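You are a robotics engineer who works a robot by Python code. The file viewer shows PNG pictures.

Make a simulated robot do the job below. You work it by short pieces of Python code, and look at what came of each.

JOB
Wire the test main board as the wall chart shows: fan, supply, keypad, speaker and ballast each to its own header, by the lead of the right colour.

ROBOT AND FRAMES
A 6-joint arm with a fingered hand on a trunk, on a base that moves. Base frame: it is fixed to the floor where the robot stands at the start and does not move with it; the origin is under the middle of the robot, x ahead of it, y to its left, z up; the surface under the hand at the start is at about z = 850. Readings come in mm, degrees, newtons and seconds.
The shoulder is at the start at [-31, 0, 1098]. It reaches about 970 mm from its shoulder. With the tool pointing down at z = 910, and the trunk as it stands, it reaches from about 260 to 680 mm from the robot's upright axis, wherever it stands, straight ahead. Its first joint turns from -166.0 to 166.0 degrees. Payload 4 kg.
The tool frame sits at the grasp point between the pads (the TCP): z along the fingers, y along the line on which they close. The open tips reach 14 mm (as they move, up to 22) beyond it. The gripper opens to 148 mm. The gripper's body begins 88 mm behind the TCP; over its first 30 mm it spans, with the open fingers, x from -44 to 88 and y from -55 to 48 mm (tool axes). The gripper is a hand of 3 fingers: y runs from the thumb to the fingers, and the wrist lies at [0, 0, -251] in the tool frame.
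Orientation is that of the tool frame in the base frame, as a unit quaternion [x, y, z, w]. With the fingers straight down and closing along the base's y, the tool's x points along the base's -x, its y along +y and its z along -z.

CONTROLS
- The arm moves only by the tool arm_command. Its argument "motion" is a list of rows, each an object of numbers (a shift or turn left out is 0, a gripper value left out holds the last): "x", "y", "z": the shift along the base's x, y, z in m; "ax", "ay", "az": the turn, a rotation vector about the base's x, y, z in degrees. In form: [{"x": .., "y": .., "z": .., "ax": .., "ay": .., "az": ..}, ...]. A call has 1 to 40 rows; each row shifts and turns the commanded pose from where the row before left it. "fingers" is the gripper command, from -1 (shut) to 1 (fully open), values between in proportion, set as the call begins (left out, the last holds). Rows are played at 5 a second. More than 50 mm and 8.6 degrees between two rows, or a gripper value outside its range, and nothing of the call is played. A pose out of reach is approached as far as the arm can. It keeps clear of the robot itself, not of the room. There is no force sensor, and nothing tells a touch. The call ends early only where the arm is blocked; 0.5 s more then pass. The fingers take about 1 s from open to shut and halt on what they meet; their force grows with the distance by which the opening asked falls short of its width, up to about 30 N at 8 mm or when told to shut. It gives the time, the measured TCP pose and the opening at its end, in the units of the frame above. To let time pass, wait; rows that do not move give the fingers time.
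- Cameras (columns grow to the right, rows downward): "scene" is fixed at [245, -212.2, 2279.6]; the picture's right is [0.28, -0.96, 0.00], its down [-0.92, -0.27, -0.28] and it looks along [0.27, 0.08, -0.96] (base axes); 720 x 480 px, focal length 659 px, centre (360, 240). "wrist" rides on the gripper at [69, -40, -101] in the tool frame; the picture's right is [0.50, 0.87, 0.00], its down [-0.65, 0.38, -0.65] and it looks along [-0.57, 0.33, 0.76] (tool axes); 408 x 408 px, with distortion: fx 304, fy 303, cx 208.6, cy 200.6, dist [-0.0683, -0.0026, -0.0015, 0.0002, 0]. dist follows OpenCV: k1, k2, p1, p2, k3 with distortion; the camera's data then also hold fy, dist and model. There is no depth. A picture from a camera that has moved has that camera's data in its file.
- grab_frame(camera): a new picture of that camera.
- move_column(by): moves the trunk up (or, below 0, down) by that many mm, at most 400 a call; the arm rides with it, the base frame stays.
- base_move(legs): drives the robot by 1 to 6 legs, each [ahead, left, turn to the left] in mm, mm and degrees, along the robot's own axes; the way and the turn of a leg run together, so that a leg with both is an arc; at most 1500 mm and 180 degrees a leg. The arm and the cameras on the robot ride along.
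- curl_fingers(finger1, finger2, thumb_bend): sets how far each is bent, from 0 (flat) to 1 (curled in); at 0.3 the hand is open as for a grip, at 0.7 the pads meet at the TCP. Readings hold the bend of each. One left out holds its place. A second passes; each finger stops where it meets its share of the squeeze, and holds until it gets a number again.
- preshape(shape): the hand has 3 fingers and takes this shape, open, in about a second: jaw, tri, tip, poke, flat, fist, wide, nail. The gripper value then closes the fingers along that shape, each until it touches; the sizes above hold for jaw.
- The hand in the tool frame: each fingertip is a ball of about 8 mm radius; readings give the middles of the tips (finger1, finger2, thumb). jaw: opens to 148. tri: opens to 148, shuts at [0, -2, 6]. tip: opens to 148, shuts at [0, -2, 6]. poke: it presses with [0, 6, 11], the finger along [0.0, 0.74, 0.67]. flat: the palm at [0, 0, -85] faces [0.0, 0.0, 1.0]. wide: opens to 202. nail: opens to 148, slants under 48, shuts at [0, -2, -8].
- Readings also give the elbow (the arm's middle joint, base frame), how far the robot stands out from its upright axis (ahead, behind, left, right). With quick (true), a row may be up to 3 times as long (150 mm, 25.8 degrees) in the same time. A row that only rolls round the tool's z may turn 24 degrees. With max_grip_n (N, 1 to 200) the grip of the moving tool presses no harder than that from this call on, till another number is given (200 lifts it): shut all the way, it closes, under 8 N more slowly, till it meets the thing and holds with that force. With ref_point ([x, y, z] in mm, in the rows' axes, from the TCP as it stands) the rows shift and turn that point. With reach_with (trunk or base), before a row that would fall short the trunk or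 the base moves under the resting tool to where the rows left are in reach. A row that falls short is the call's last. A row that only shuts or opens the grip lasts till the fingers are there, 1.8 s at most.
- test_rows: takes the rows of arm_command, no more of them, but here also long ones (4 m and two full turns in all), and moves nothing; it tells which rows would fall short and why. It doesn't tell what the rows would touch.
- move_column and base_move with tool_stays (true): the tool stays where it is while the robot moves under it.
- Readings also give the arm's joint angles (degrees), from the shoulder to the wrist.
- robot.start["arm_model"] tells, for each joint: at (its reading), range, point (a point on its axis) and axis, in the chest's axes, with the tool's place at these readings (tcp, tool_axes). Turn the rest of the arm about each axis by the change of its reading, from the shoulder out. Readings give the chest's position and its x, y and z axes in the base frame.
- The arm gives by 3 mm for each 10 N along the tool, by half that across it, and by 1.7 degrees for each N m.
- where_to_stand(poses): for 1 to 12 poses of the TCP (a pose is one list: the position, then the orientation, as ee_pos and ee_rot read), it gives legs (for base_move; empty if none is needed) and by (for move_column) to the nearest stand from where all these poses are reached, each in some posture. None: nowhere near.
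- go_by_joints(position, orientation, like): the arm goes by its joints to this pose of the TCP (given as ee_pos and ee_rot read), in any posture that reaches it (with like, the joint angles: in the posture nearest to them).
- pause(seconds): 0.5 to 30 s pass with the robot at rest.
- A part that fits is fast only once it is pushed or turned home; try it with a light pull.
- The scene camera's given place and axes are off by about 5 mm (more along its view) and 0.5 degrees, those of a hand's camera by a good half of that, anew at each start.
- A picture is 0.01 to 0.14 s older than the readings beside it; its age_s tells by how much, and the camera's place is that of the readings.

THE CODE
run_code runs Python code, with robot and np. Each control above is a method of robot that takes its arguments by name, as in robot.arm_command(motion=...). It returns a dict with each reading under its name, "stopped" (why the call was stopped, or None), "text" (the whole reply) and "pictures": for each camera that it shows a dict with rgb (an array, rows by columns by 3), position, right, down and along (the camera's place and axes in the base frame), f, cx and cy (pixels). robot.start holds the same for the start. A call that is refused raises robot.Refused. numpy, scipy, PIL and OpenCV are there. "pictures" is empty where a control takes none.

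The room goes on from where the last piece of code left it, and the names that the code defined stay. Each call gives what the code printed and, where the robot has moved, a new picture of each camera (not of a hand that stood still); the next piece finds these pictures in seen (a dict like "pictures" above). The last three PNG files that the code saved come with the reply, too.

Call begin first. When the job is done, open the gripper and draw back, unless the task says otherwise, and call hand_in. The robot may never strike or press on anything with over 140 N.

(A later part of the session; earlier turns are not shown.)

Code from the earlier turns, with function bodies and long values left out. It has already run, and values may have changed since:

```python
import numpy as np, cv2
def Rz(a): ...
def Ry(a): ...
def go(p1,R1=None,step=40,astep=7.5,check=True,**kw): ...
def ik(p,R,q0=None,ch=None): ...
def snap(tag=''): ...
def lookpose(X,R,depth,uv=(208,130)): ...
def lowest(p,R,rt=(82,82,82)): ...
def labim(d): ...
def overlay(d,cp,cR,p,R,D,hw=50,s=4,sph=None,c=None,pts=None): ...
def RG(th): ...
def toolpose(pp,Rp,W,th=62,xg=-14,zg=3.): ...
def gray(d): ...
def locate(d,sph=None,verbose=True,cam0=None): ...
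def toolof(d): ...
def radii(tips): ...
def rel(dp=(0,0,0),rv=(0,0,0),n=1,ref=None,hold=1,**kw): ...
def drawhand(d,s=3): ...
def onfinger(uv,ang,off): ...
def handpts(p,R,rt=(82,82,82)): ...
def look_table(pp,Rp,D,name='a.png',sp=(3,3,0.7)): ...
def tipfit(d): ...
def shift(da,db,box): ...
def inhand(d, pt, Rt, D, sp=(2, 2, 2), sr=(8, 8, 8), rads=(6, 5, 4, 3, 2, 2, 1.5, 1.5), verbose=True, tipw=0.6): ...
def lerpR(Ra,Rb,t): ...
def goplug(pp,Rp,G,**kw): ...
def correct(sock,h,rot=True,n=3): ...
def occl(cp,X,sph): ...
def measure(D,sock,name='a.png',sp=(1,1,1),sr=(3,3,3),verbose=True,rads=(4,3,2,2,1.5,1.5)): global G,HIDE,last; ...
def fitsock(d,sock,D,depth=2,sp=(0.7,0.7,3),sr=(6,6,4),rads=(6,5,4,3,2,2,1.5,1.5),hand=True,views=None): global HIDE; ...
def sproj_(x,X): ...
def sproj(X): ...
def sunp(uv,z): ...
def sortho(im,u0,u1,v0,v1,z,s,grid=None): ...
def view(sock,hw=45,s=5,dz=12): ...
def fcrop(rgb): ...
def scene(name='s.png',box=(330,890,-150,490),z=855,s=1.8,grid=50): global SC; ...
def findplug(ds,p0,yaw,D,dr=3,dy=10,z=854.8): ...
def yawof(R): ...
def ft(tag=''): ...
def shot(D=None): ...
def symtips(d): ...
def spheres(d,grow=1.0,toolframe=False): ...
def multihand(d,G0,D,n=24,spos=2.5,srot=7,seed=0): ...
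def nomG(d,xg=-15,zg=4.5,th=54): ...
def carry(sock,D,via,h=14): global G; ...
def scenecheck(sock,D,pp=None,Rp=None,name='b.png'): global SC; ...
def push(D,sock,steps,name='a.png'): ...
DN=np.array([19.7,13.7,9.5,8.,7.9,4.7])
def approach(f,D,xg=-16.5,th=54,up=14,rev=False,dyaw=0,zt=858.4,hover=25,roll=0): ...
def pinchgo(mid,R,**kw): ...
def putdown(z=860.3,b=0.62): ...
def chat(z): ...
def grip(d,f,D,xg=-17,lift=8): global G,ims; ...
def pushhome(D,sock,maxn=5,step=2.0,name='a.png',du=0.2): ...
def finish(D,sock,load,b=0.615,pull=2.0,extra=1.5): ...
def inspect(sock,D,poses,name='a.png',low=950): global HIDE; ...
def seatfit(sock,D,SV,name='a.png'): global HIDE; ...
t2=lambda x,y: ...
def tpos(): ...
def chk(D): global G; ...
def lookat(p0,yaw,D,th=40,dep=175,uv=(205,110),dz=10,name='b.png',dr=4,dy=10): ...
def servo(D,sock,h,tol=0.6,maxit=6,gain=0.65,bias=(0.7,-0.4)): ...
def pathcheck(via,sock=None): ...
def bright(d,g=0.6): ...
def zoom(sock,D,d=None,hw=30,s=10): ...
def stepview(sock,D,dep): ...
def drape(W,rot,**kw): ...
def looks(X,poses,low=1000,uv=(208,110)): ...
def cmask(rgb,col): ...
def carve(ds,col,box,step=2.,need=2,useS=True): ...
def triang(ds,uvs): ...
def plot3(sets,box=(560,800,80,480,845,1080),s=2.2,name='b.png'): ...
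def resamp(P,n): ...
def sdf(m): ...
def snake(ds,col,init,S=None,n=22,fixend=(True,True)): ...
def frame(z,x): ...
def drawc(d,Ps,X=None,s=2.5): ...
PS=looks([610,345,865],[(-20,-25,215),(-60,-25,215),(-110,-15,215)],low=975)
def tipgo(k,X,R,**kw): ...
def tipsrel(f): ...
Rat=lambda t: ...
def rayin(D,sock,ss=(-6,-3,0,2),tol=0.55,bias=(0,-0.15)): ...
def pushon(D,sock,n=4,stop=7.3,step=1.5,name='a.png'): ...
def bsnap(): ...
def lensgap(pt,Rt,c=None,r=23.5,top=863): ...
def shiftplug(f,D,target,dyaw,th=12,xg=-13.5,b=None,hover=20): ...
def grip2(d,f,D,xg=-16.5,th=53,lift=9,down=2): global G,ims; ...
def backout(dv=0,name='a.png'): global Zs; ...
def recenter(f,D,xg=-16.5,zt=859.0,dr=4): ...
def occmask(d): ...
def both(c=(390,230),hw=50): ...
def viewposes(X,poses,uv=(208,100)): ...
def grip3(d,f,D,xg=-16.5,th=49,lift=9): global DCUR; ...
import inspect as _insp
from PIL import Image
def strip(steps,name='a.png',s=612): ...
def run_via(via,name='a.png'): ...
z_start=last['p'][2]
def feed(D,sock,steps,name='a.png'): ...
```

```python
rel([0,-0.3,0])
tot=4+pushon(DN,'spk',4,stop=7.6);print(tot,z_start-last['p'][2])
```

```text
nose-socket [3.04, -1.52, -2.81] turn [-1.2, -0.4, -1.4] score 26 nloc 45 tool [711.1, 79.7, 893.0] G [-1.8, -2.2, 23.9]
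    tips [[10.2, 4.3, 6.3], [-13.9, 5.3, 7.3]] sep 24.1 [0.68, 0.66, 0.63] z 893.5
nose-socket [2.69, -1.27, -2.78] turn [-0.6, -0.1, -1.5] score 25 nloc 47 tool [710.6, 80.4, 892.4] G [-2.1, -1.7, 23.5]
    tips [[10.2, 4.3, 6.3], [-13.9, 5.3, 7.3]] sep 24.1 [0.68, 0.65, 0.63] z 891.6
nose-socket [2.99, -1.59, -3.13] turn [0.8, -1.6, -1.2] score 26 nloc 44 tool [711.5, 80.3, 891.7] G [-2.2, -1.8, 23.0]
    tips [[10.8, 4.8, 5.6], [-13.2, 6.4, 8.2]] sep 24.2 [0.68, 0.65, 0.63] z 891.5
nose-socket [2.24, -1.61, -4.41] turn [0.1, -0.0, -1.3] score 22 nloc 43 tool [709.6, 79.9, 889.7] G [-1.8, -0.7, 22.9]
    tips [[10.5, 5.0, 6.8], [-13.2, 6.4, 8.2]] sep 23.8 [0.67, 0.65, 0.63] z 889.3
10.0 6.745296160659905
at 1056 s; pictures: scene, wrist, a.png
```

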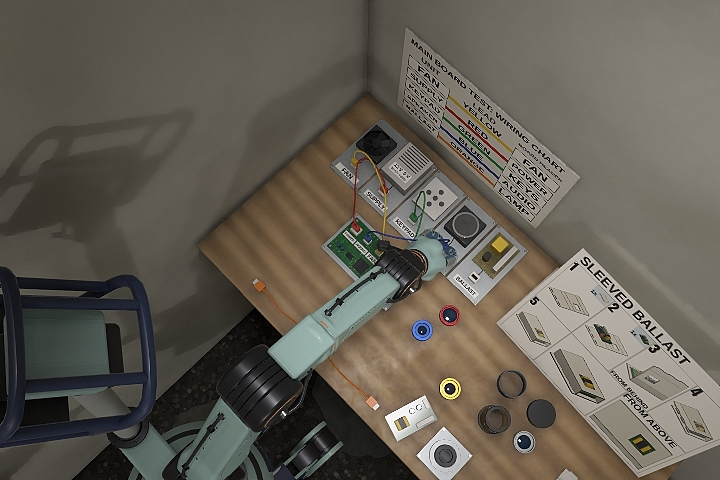

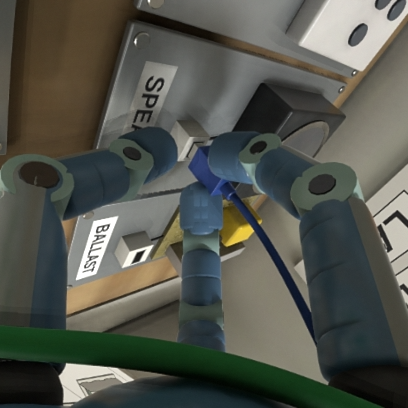

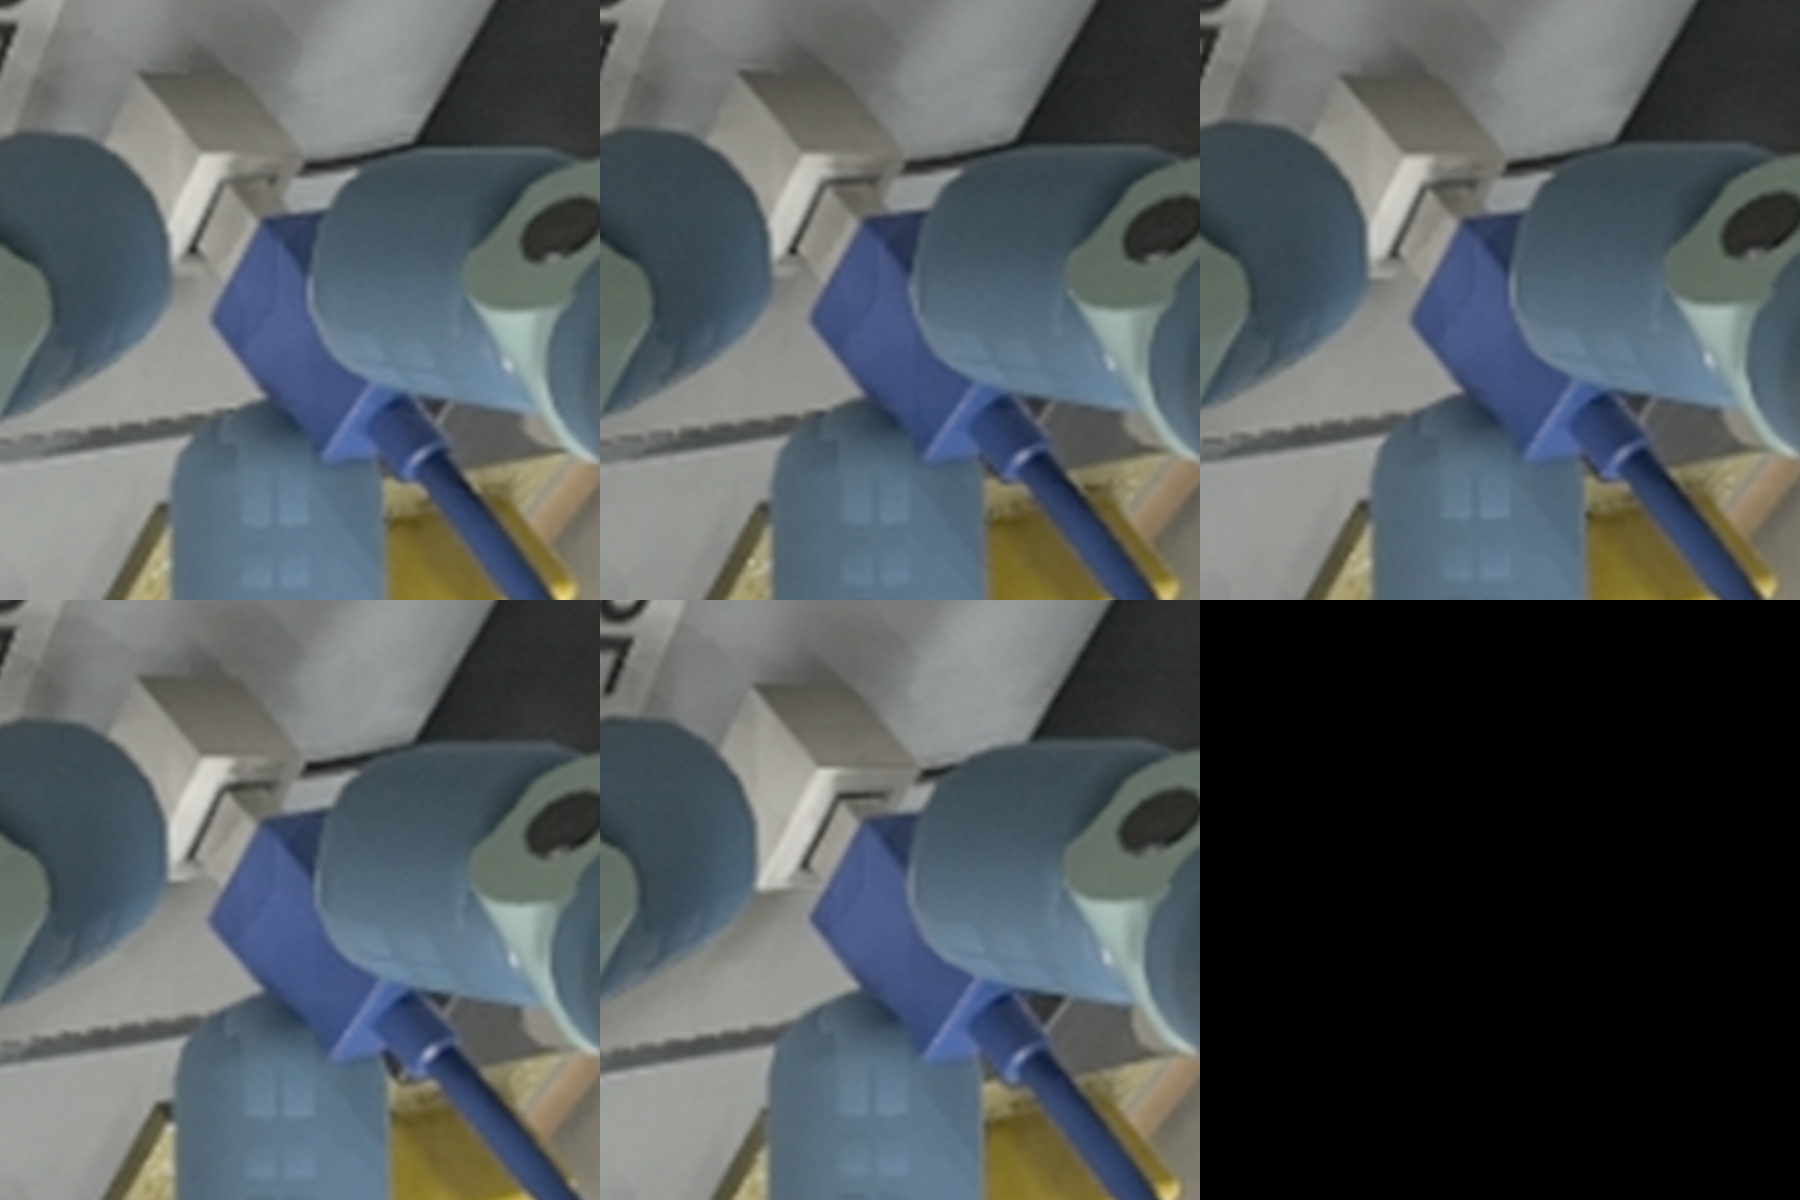

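```python
tot+=pushon(DN,'spk',3,stop=8.6);print(tot,z_start-last['p'][2])
```

```text
nose-socket [3.22, -2.0, -5.13] turn [-0.3, -1.1, -1.1] score 24 nloc 42 tool [711.1, 79.5, 888.6] G [-1.8, -0.8, 22.5]
    tips [[10.5, 5.0, 6.8], [-13.4, 6.1, 8.4]] sep 24.0 [0.67, 0.65, 0.63] z 889.1
nose-socket [3.62, -1.26, -8.64] turn [0.3, -3.4, -0.9] score 3 nloc 38 tool [711.5, 80.0, 884.7] G [-1.5, -0.2, 22.4]
    tips [[9.9, 3.5, 6.4], [-12.5, 6.1, 8.3]] sep 22.6 [0.68, 0.66, 0.63] z 885.4
13.0 11.686158675968386
at 1058 s; pictures: scene, wrist, a.png
```

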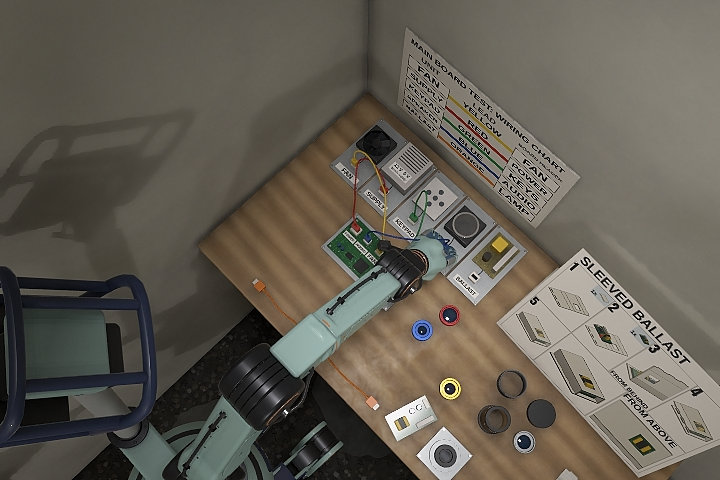

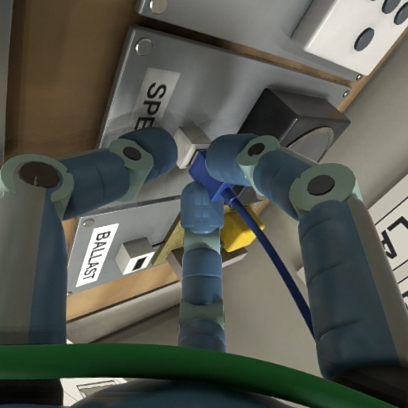

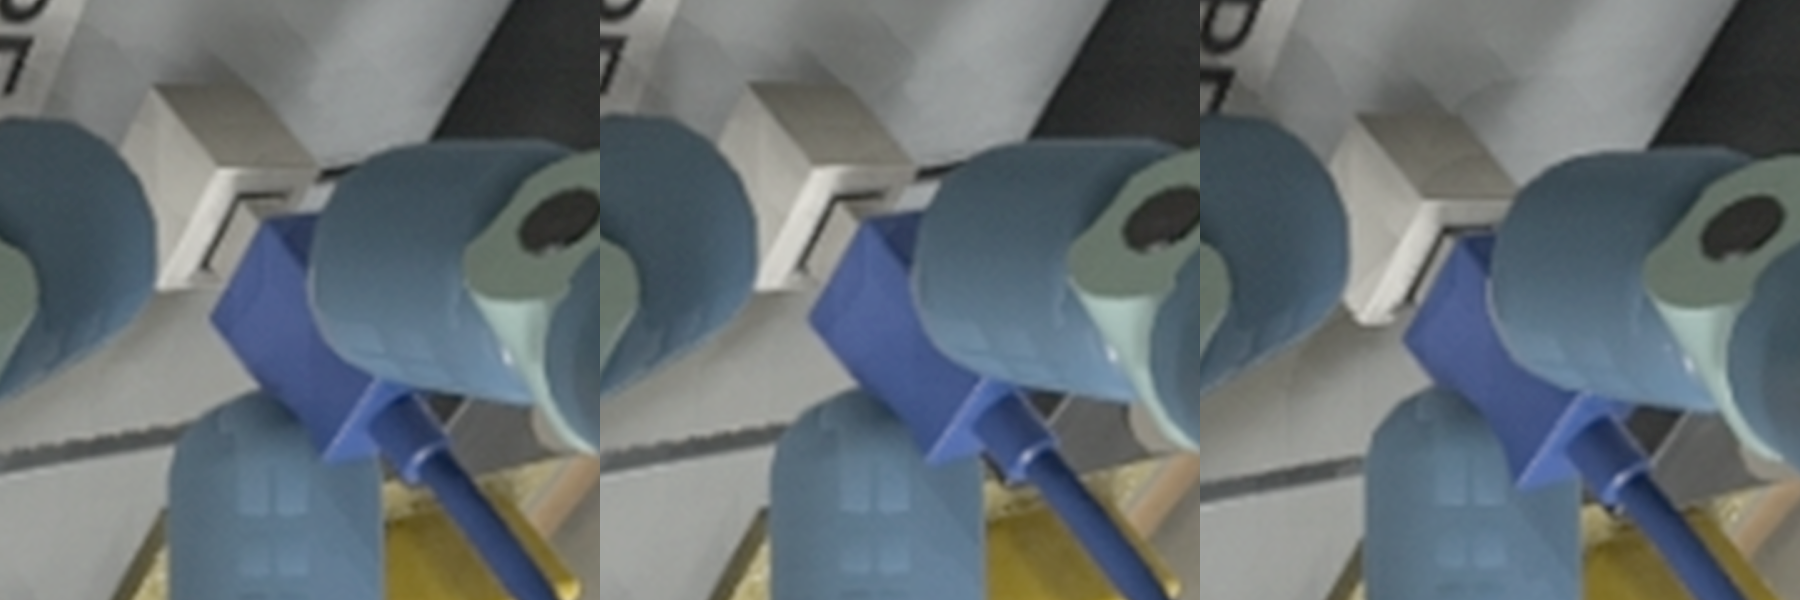

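```python
d=snap(); r=fitsock(d,'spk',DN,depth=6.5)
tot+=pushon(DN,'spk',1,stop=16);print(tot,z_start-last['p'][2])
d=snap(); r=fitsock(d,'spk',DN,depth=7)
```

```text
fit: n 18 score 13.2 med 0.13 sd [0.53, 0.48, 0.71, 2.87, 3.49, 2.51]
spk nose-socket [0.01, 0.03, -7.06] lean [-0.5, 1.5, -0.9] tips [[-14.3, -10.1, 3.1], [-13.5, 12.4, 1.1], [1.0, -1.5, 23.4]]
nose-socket [3.78, -0.72, -8.75] turn [0.4, -4.0, -0.7] score 4 nloc 35 tool [711.5, 80.5, 884.4] G [-1.4, -0.0, 22.4]
    tips [[9.9, 3.5, 6.4], [-12.5, 6.1, 8.3]] sep 22.6 [0.68, 0.66, 0.63] z 885.1
14.5 11.96528429058094
fit: n 13 score 8.5 med 0.33 sd [0.61, 0.54, 0.77, 3.32, 3.88, 2.82]
spk nose-socket [-0.03, -0.02, -7.21] lean [-1.6, 2.9, -0.2] tips [[-14.3, -10.1, 3.4], [-13.1, 12.5, 1.7], [1.6, -2.0, 23.4]]
at 1059 s; pictures: scene, wrist, a.png
```

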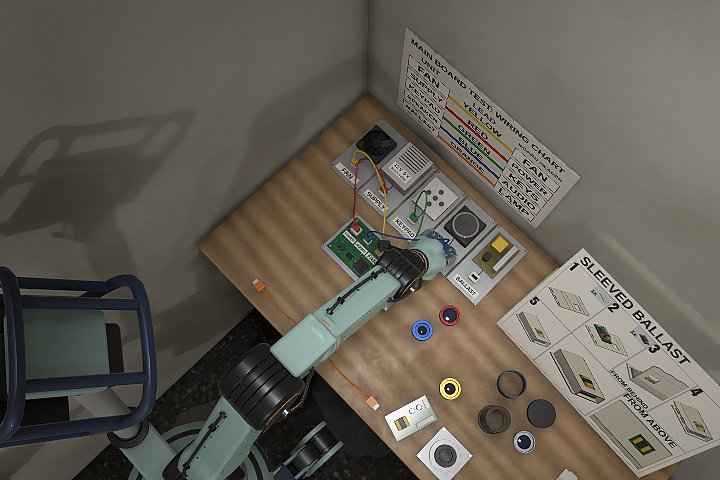

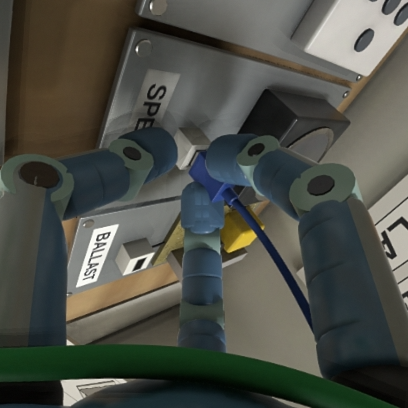

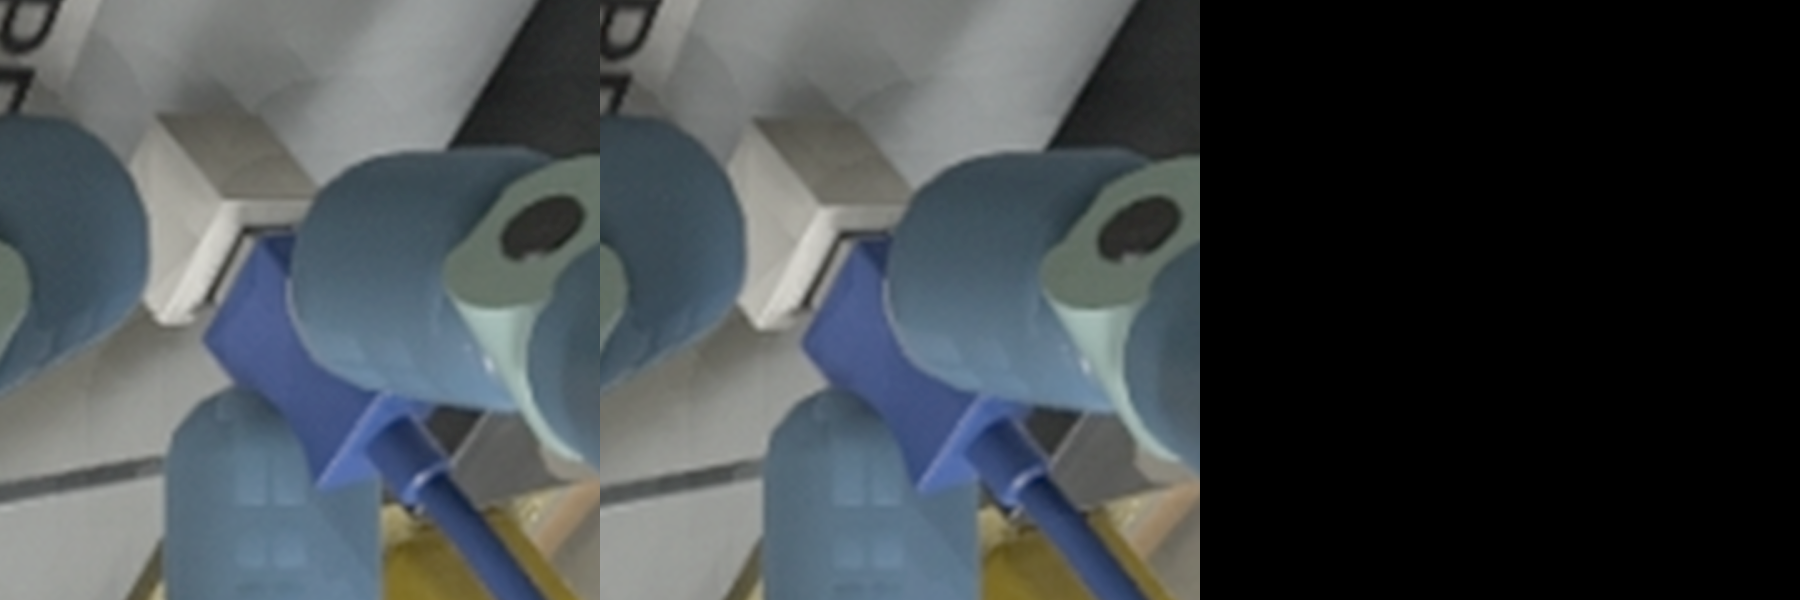

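```python
print(lowest(d['p'],d['R']))
tot+=pushon(DN,'spk',2,stop=13.3);print(tot,z_start-last['p'][2])
d=snap(); r=fitsock(d,'spk',DN,depth=7.5)
```

```text
(np.float64(821.9504772936933), np.float64(174.52652882288925), np.float64(759.5247937644706))
nose-socket [3.22, -1.1, -10.03] turn [0.7, -4.6, -0.5] score 4 nloc 39 tool [710.9, 80.0, 883.1] G [-1.2, 0.1, 22.4]
    tips [[10.6, 5.8, 5.6], [-12.5, 6.1, 8.3]] sep 23.3 [0.68, 0.66, 0.63] z 882.0
nose-socket [2.64, -0.89, -11.07] turn [0.6, -4.7, -0.4] score 3 nloc 30 tool [710.3, 80.1, 882.0] G [-1.2, 0.2, 22.4]
    tips [[10.6, 5.8, 5.6], [-12.3, 7.0, 7.7]] sep 23.0 [0.68, 0.66, 0.63] z 882.6
17.5 14.365104772815698
fit: n 25 score 19.1 med 0.24 sd [0.41, 0.35, 0.46, 1.74, 1.46, 2.39]
spk nose-socket [0.2, 0.13, -5.48] lean [-2.0, -3.0, -0.8] tips [[-13.1, -9.8, 1.1], [-10.6, 13.1, 0.3], [2.7, -1.1, 24.0]]
at 1060 s; pictures: scene, wrist, a.png
```

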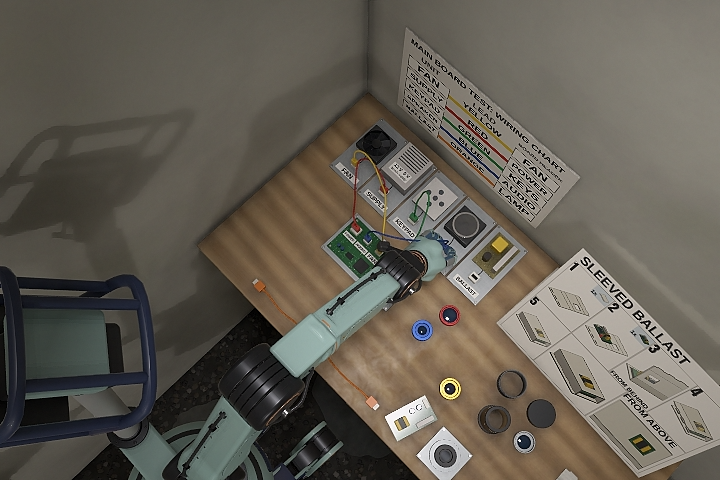

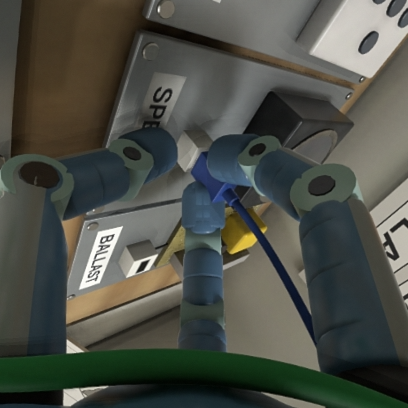

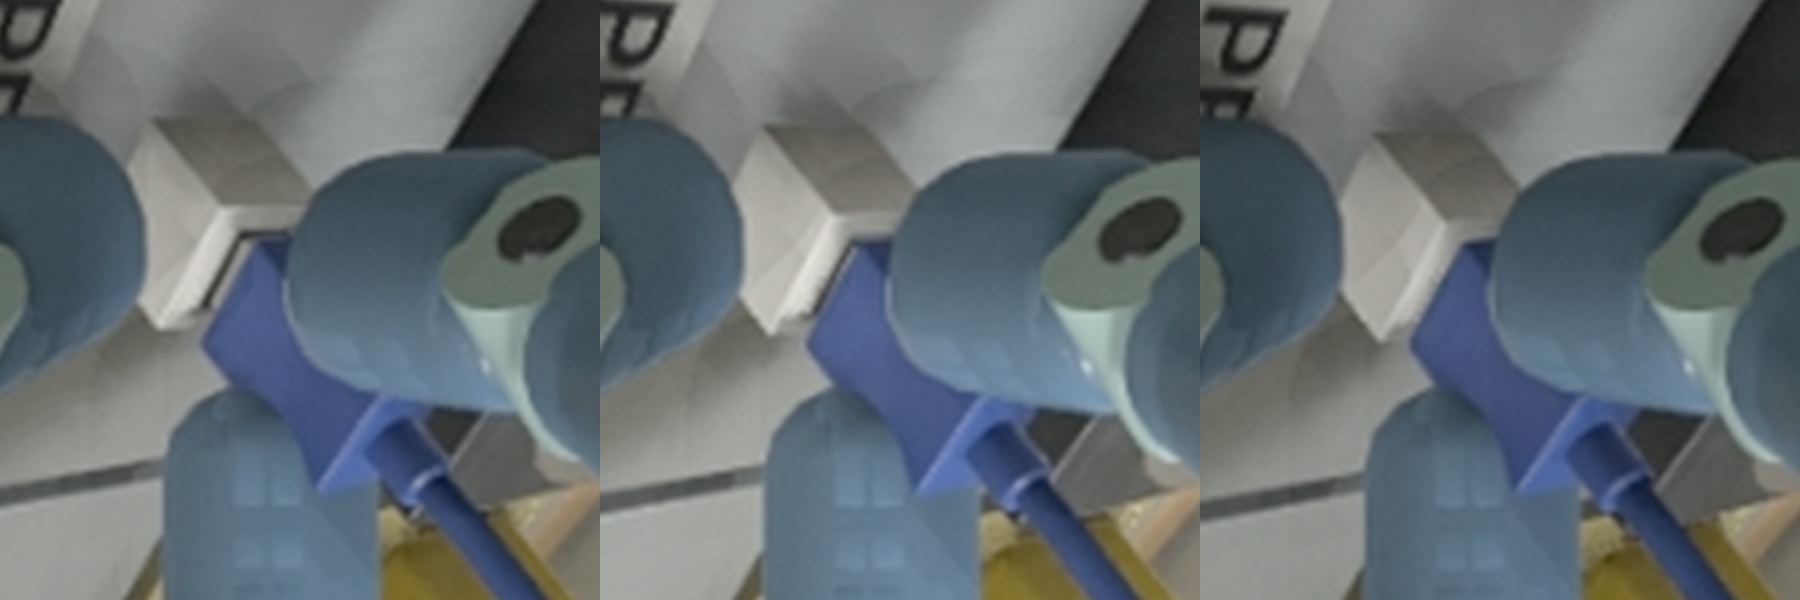

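```python
finish(DN,'spk',3.1,b=0.61,pull=1.5,extra=1.5)
```

```text
nose-socket [2.73, -0.85, -11.94] turn [0.7, -4.9, -0.3] score 3 nloc 34 tool [710.3, 80.2, 881.0] G [-1.2, 0.3, 22.4]
nose-socket [2.35, -0.94, -9.7] turn [0.3, -5.8, -0.5] score 1 nloc 37 tool [710.0, 80.1, 882.9] G [-1.3, 0.6, 22.1]
open tips [[22.5, 11.9, 6.4], [-20.8, 11.0, 5.8]] sep 43.3 [0.61, 0.61, 0.63] z 881.1
tool [709.6, 80.5, 881.1] tips [[22.5, 11.9, 6.4], [-20.8, 11.0, 5.8]] [0.61, 0.61, 0.63]
fit: n 43 score 33.1 med 0.19 sd [0.34, 0.3, 0.42, 1.31, 1.6, 1.53]
spk nose-socket [0.04, -0.07, -8.33] lean [0.8, 1.3, 3.6] tips [[-16.6, -22.7, -4.5], [-15.6, 20.0, 2.3], [3.9, -3.9, 24.6]]
at 1064 s; pictures: scene, wrist, a.png
```

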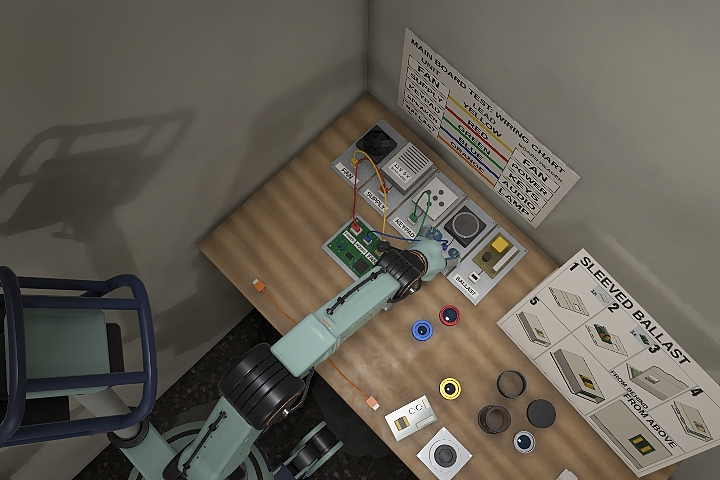

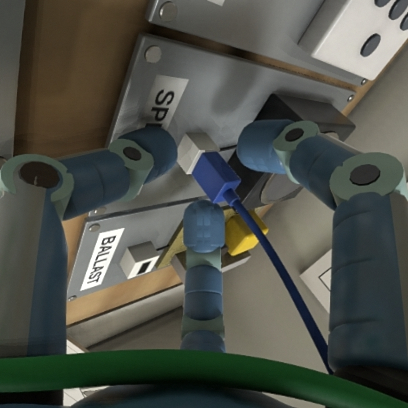

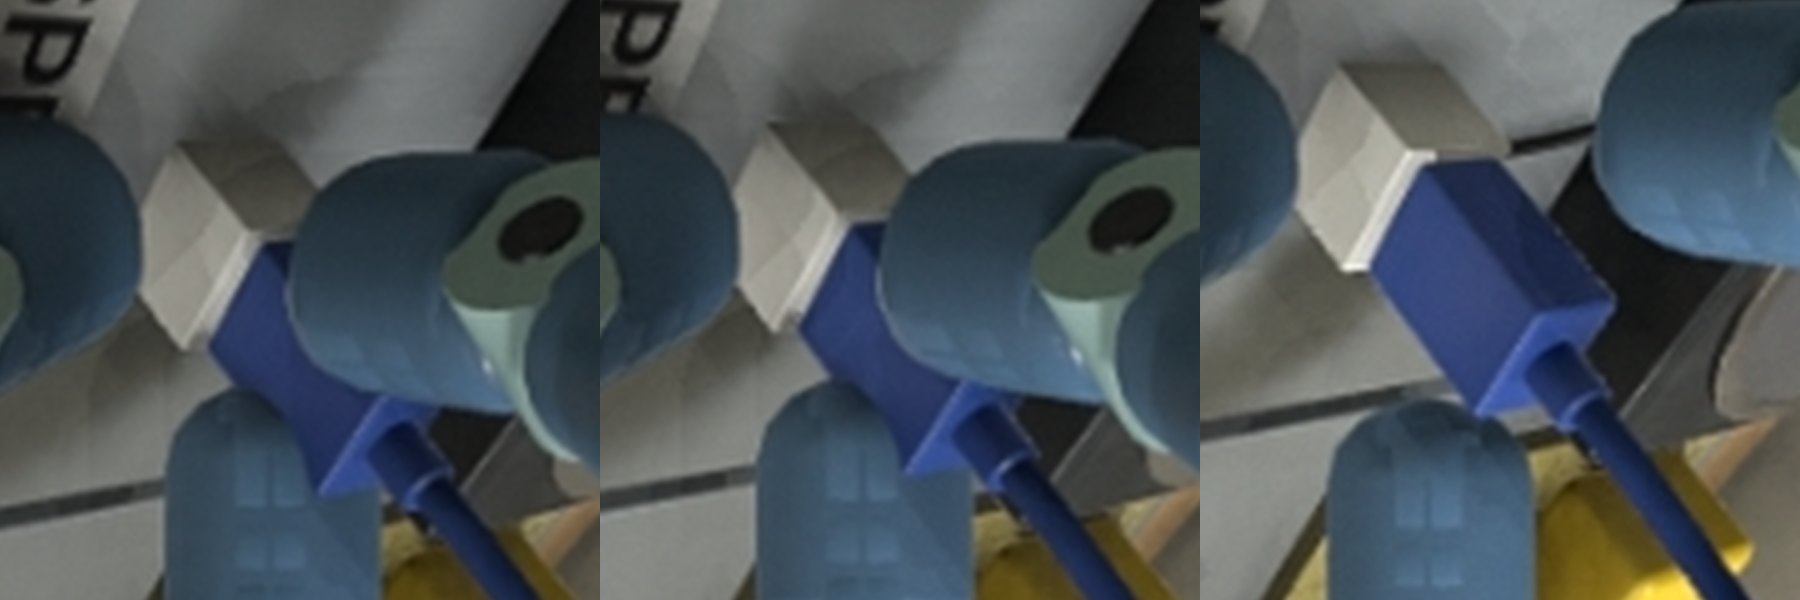

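```python
d=strip([[-8,0,8],[-14,-2,8],[-14,-8,5]])
o=scene('b.png',box=(520,890,-80,420),s=2.4)
```

```text
[700.2  80.4 888.7]
[687.5  78.3 896.3]
[673.3  71.5 901.6]
at 1067 s; pictures: scene, wrist, a.png, b.png
```

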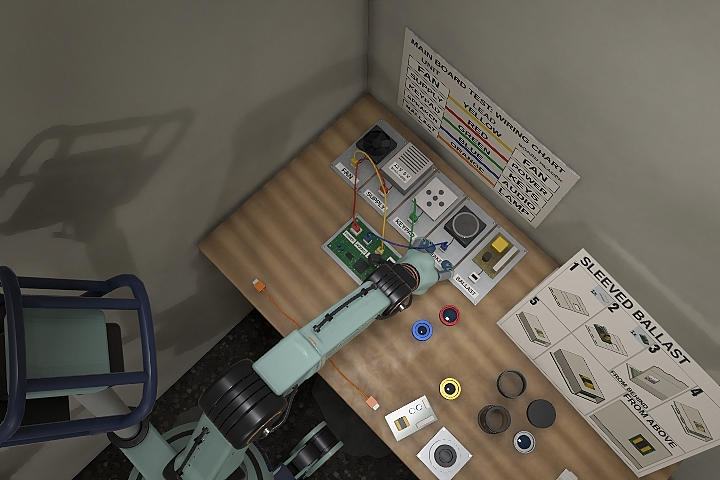

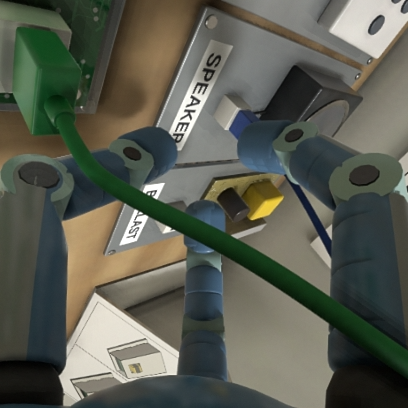

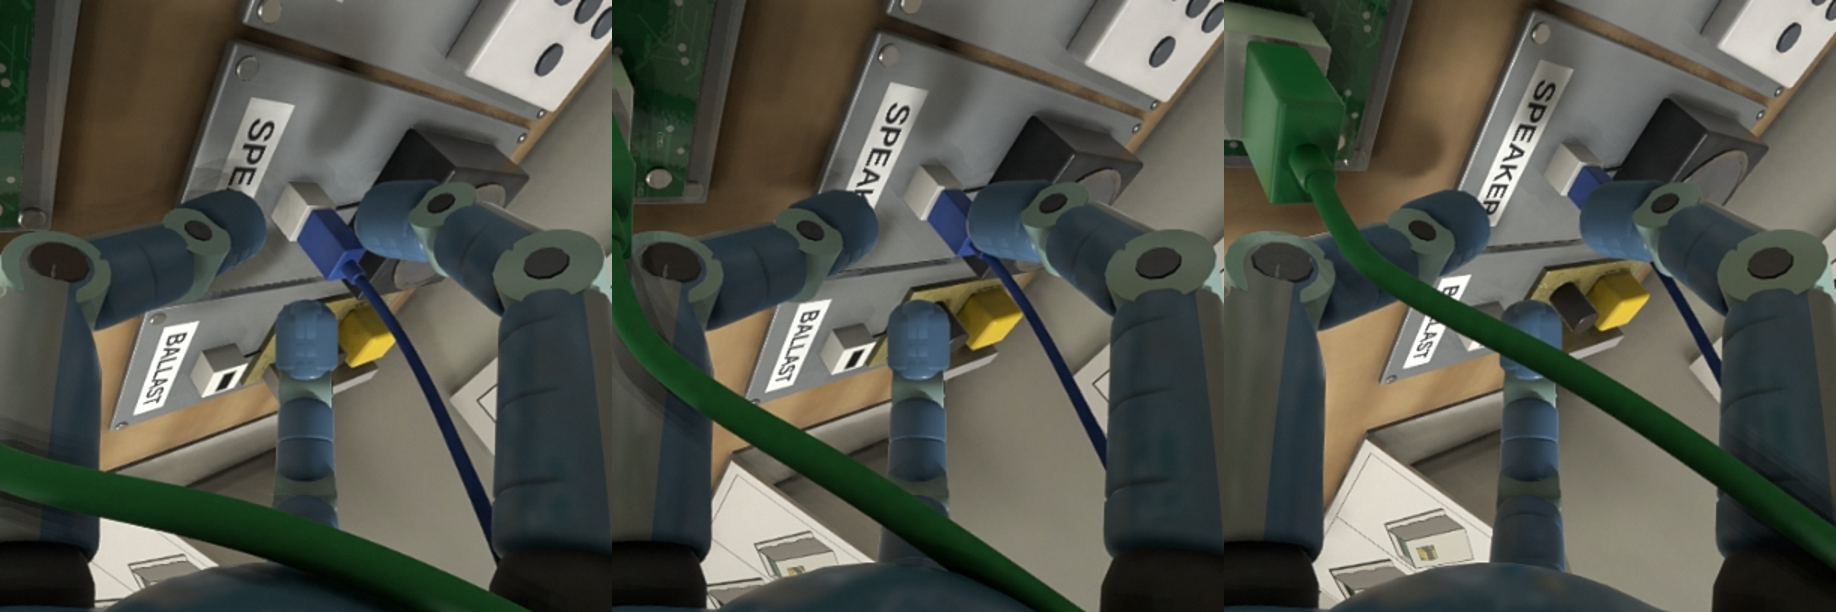

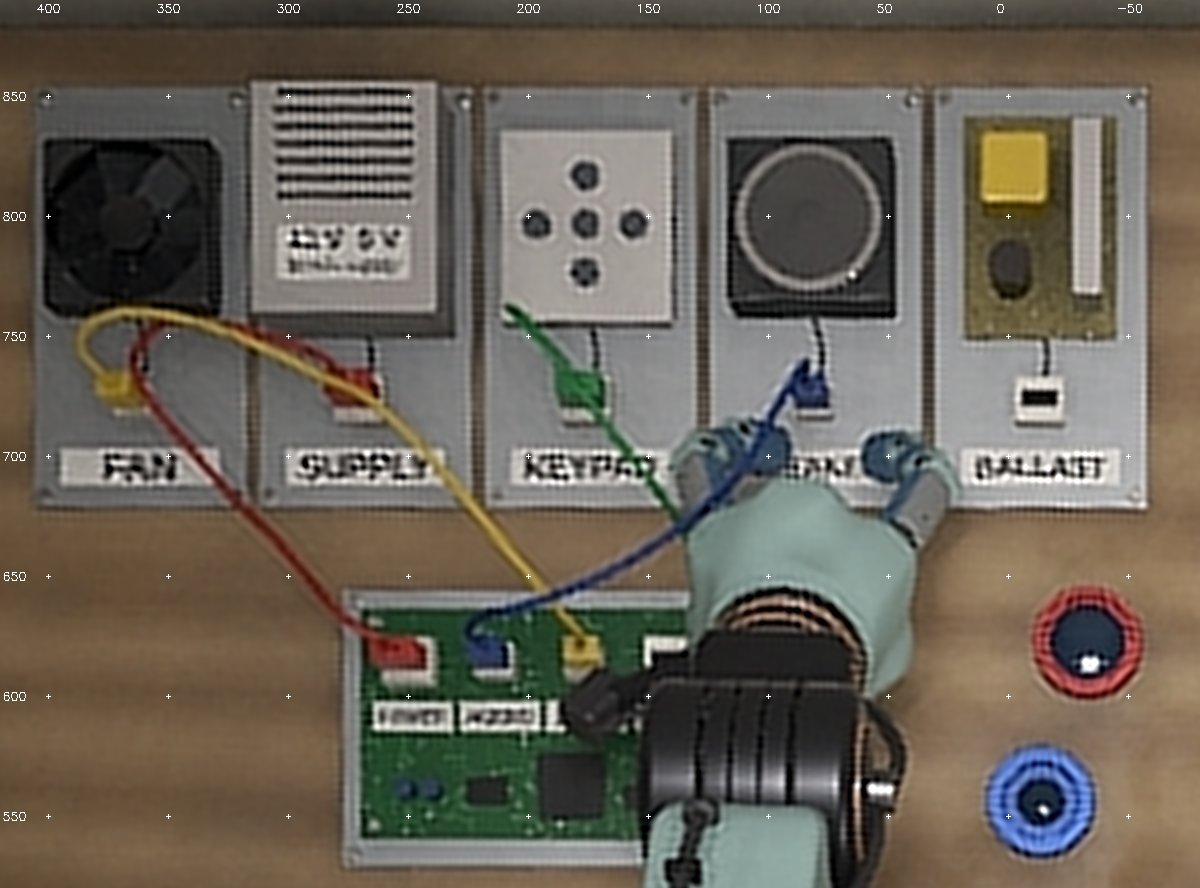

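```python
d=strip([[-8,-15,0],[-4,-18,0],[-4,-20,2]])
o=scene('b.png',box=(520,890,-80,420),s=2.4)
```

```text
[666.1  56.2 904.4]
[660.4  39.4 902.3]
[659.   18.  905.2]
at 1069 s; pictures: scene, wrist, a.png, b.png
```

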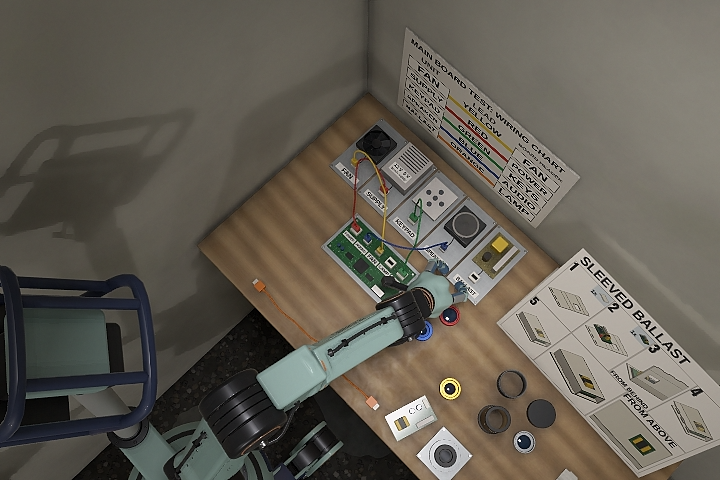

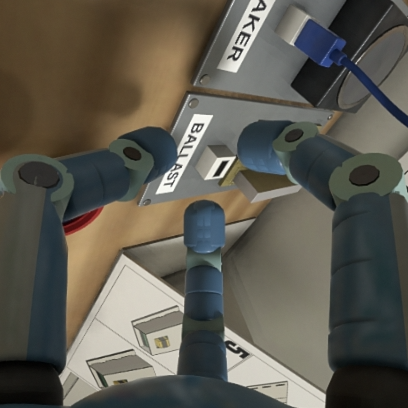

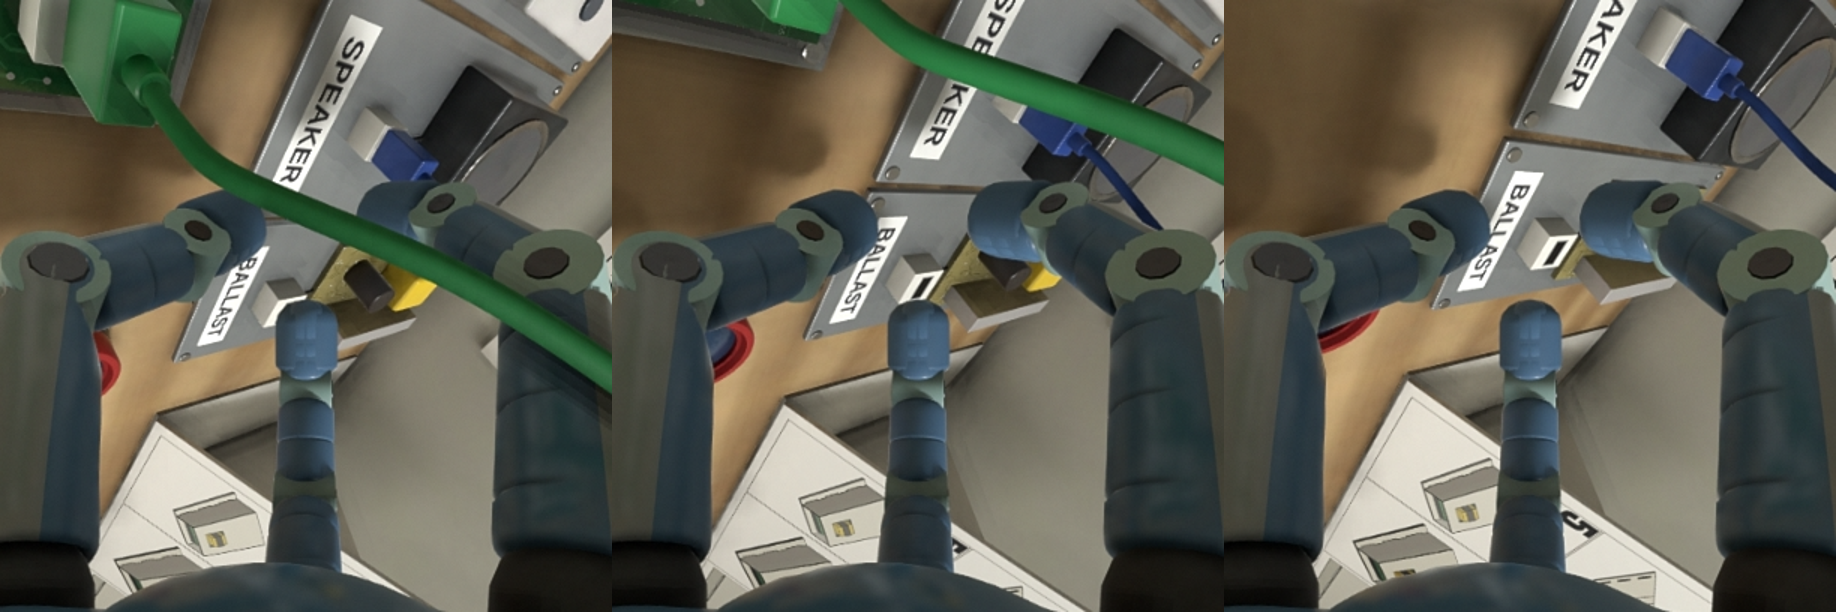

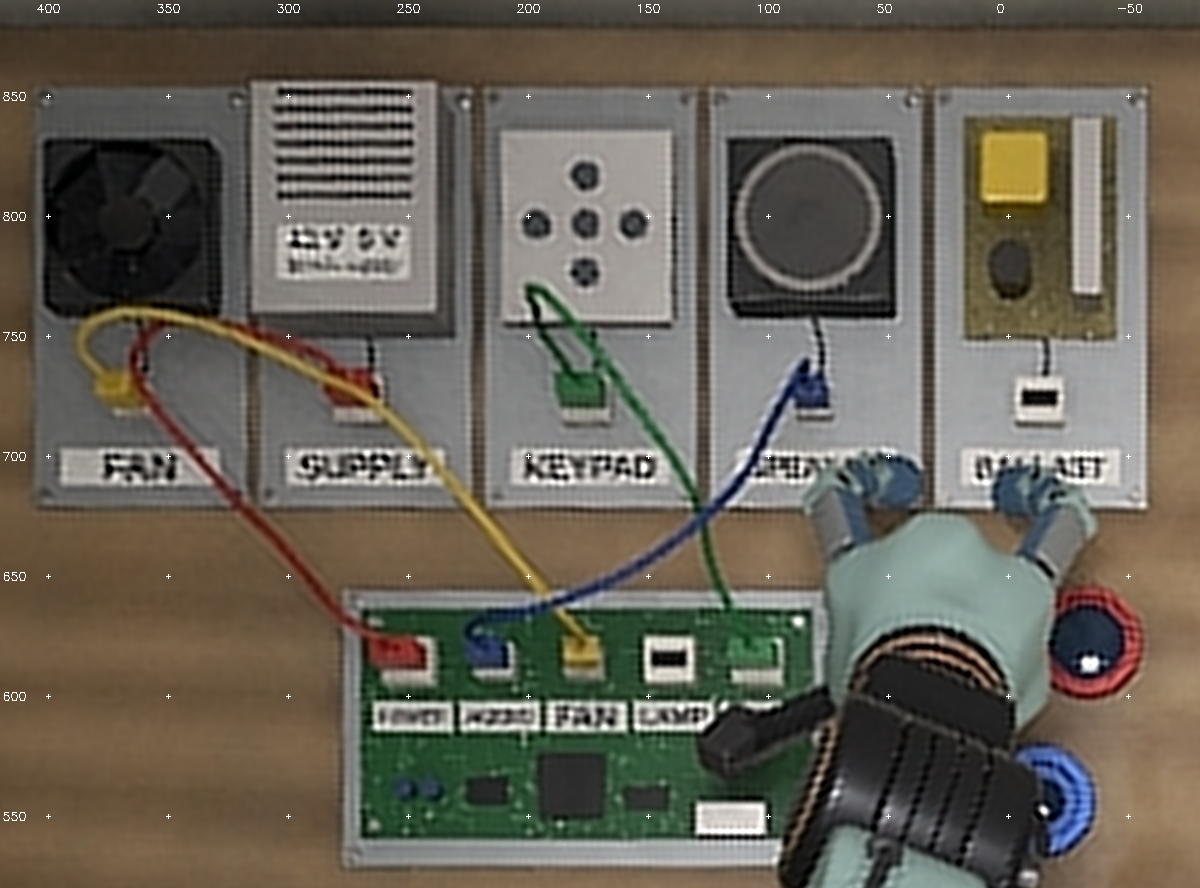

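```python
rel([-30,-8,15]); rel([-30,0,40]); rel([-30,0,40])
r=robot.arm_command(motion=[{}]*4,fingers=0.6,max_grip_n=200)
X=np.array([625,145,940.])
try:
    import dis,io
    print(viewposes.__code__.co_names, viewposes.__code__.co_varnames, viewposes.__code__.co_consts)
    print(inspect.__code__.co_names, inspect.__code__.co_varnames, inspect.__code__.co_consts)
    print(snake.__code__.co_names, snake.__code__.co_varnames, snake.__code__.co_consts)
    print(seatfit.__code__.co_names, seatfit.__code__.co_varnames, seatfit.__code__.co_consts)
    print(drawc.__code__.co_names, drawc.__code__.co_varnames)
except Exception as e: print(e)
print(PS.keys() if isinstance(PS,dict) else type(PS))
```

```text
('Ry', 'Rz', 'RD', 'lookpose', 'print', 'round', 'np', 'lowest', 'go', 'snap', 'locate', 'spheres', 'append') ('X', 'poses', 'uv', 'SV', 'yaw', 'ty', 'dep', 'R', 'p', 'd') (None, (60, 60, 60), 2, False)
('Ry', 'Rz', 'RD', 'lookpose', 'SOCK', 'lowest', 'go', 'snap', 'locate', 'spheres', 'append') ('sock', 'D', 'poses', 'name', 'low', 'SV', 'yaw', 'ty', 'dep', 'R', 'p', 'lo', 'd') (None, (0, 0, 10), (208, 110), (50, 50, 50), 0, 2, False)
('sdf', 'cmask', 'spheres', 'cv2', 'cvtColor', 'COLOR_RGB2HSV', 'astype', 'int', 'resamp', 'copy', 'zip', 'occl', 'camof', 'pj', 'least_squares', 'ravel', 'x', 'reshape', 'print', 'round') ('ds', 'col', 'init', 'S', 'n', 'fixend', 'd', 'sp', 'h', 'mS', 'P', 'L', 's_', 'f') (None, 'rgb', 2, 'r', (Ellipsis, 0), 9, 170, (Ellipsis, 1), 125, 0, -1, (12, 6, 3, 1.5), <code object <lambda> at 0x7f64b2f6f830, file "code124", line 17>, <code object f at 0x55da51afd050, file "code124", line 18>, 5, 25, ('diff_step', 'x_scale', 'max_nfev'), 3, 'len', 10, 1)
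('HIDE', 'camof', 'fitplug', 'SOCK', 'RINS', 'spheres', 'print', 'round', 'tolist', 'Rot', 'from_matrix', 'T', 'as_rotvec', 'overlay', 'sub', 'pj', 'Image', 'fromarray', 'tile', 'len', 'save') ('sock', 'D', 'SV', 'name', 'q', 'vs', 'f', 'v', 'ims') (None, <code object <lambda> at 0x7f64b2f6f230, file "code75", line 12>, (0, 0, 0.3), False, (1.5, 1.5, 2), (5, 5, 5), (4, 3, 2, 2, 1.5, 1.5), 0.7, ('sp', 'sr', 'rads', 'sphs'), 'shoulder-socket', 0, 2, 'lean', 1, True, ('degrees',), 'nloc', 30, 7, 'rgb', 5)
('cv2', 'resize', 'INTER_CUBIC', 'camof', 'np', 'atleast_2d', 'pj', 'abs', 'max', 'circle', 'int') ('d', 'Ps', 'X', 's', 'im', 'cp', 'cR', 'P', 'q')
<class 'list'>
at 1073 s; pictures: scene, wrist
```

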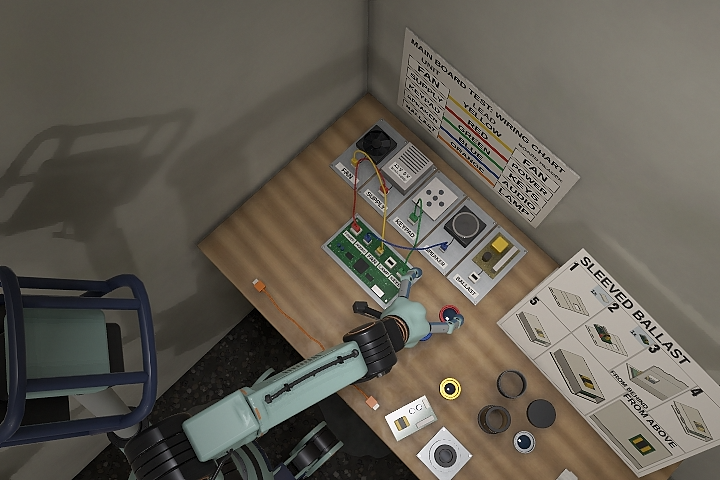

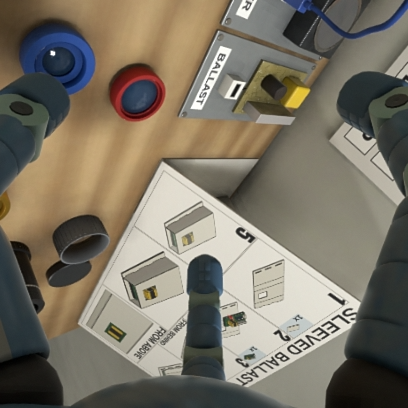

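```python
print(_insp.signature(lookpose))
d=snap(); Rins=d['R'].copy(); print(d['p'],np.round(Rins,2))
X=np.array([640,150,935.])
for yaw,ty,dep in [(0,0,330),(30,0,330),(60,0,330),(-20,0,330),(30,10,330)]:
    R=Rz(yaw)@Ry(ty)@Rins
    p=lookpose(X,R,(208,130),dep)
    print(yaw,ty,dep,np.round(p),np.round(lowest(p,R)),np.round(ik(p,R)[0]),round(float(ik(p,R)[1]),2))
```

```text
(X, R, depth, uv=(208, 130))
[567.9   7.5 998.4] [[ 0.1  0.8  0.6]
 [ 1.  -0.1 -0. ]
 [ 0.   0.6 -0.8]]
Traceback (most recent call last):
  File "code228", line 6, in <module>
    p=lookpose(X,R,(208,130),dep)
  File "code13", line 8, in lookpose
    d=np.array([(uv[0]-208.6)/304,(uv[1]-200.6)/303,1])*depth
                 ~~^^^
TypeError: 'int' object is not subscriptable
at 1073 s; pictures: none, as the robot has not moved
```

```python
for yaw,ty,dep in [(0,0,330),(30,0,330),(60,0,330),(-20,0,330),(30,10,330),(0,10,330)]:
    R=Rz(yaw)@Ry(ty)@Rins
    p=lookpose(X,R,dep,(208,150))
    print(yaw,ty,dep,np.round(p),np.round(lowest(p,R)),np.round(ik(p,R)[0]),round(float(ik(p,R)[1]),2))
```

```text
0 0 330 [ 497.  239. 1055.] [992. 333. 546.] [-35. -17.   0. 113. -38.  47.  57.] 0.0
30 0 330 [ 472.  156. 1055.] [992. 243. 543.] [  1. -26.   0. 119.  26.  43. -41.] 0.0
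60 0 330 [ 491.   71. 1055.] [992. 148. 579.] [ 27.  -9.   0. 103.  45.  75. -94.] 0.0
-20 0 330 [ 536.  283. 1055.] [992. 404. 606.] [-43.  -2.   0.  97. -47.  64.  82.] 0.0
30 10 330 [ 491.  167. 1078.] [1026.  256.  566.] [ -6. -18.   0. 104.  11.  56. -24.] 0.0
0 10 330 [ 520.  239. 1078.] [1026.  333.  572.] [-30. -10.   0.  97. -23.  59.  40.] 0.0
at 1073 s; pictures: none, as the robot has not moved
```

```python
go(np.array([510,10,1055.]),Rins)
def views_at(X,poses,uv=(208,150),name='a.png'):
    SV=[]
    for yaw,ty,dep in poses:
        R=Rz(yaw)@Ry(ty)@Rins
        p=lookpose(X,R,dep,uv)
        go(p,R); rel(hold=2); d=snap(); locate(d,spheres(d),verbose=False); SV.append(d)
    s=min(750,1800//len(SV))
    Image.fromarray(np.hstack([np.array(Image.fromarray(d['rgb']).resize((s,s),Image.BICUBIC)) for d in SV])).save(name)
    return SV
SV=views_at(X,[(55,0,330),(28,0,330),(0,0,330)])
```

```text
at 1081 s; pictures: scene, wrist, a.png
```

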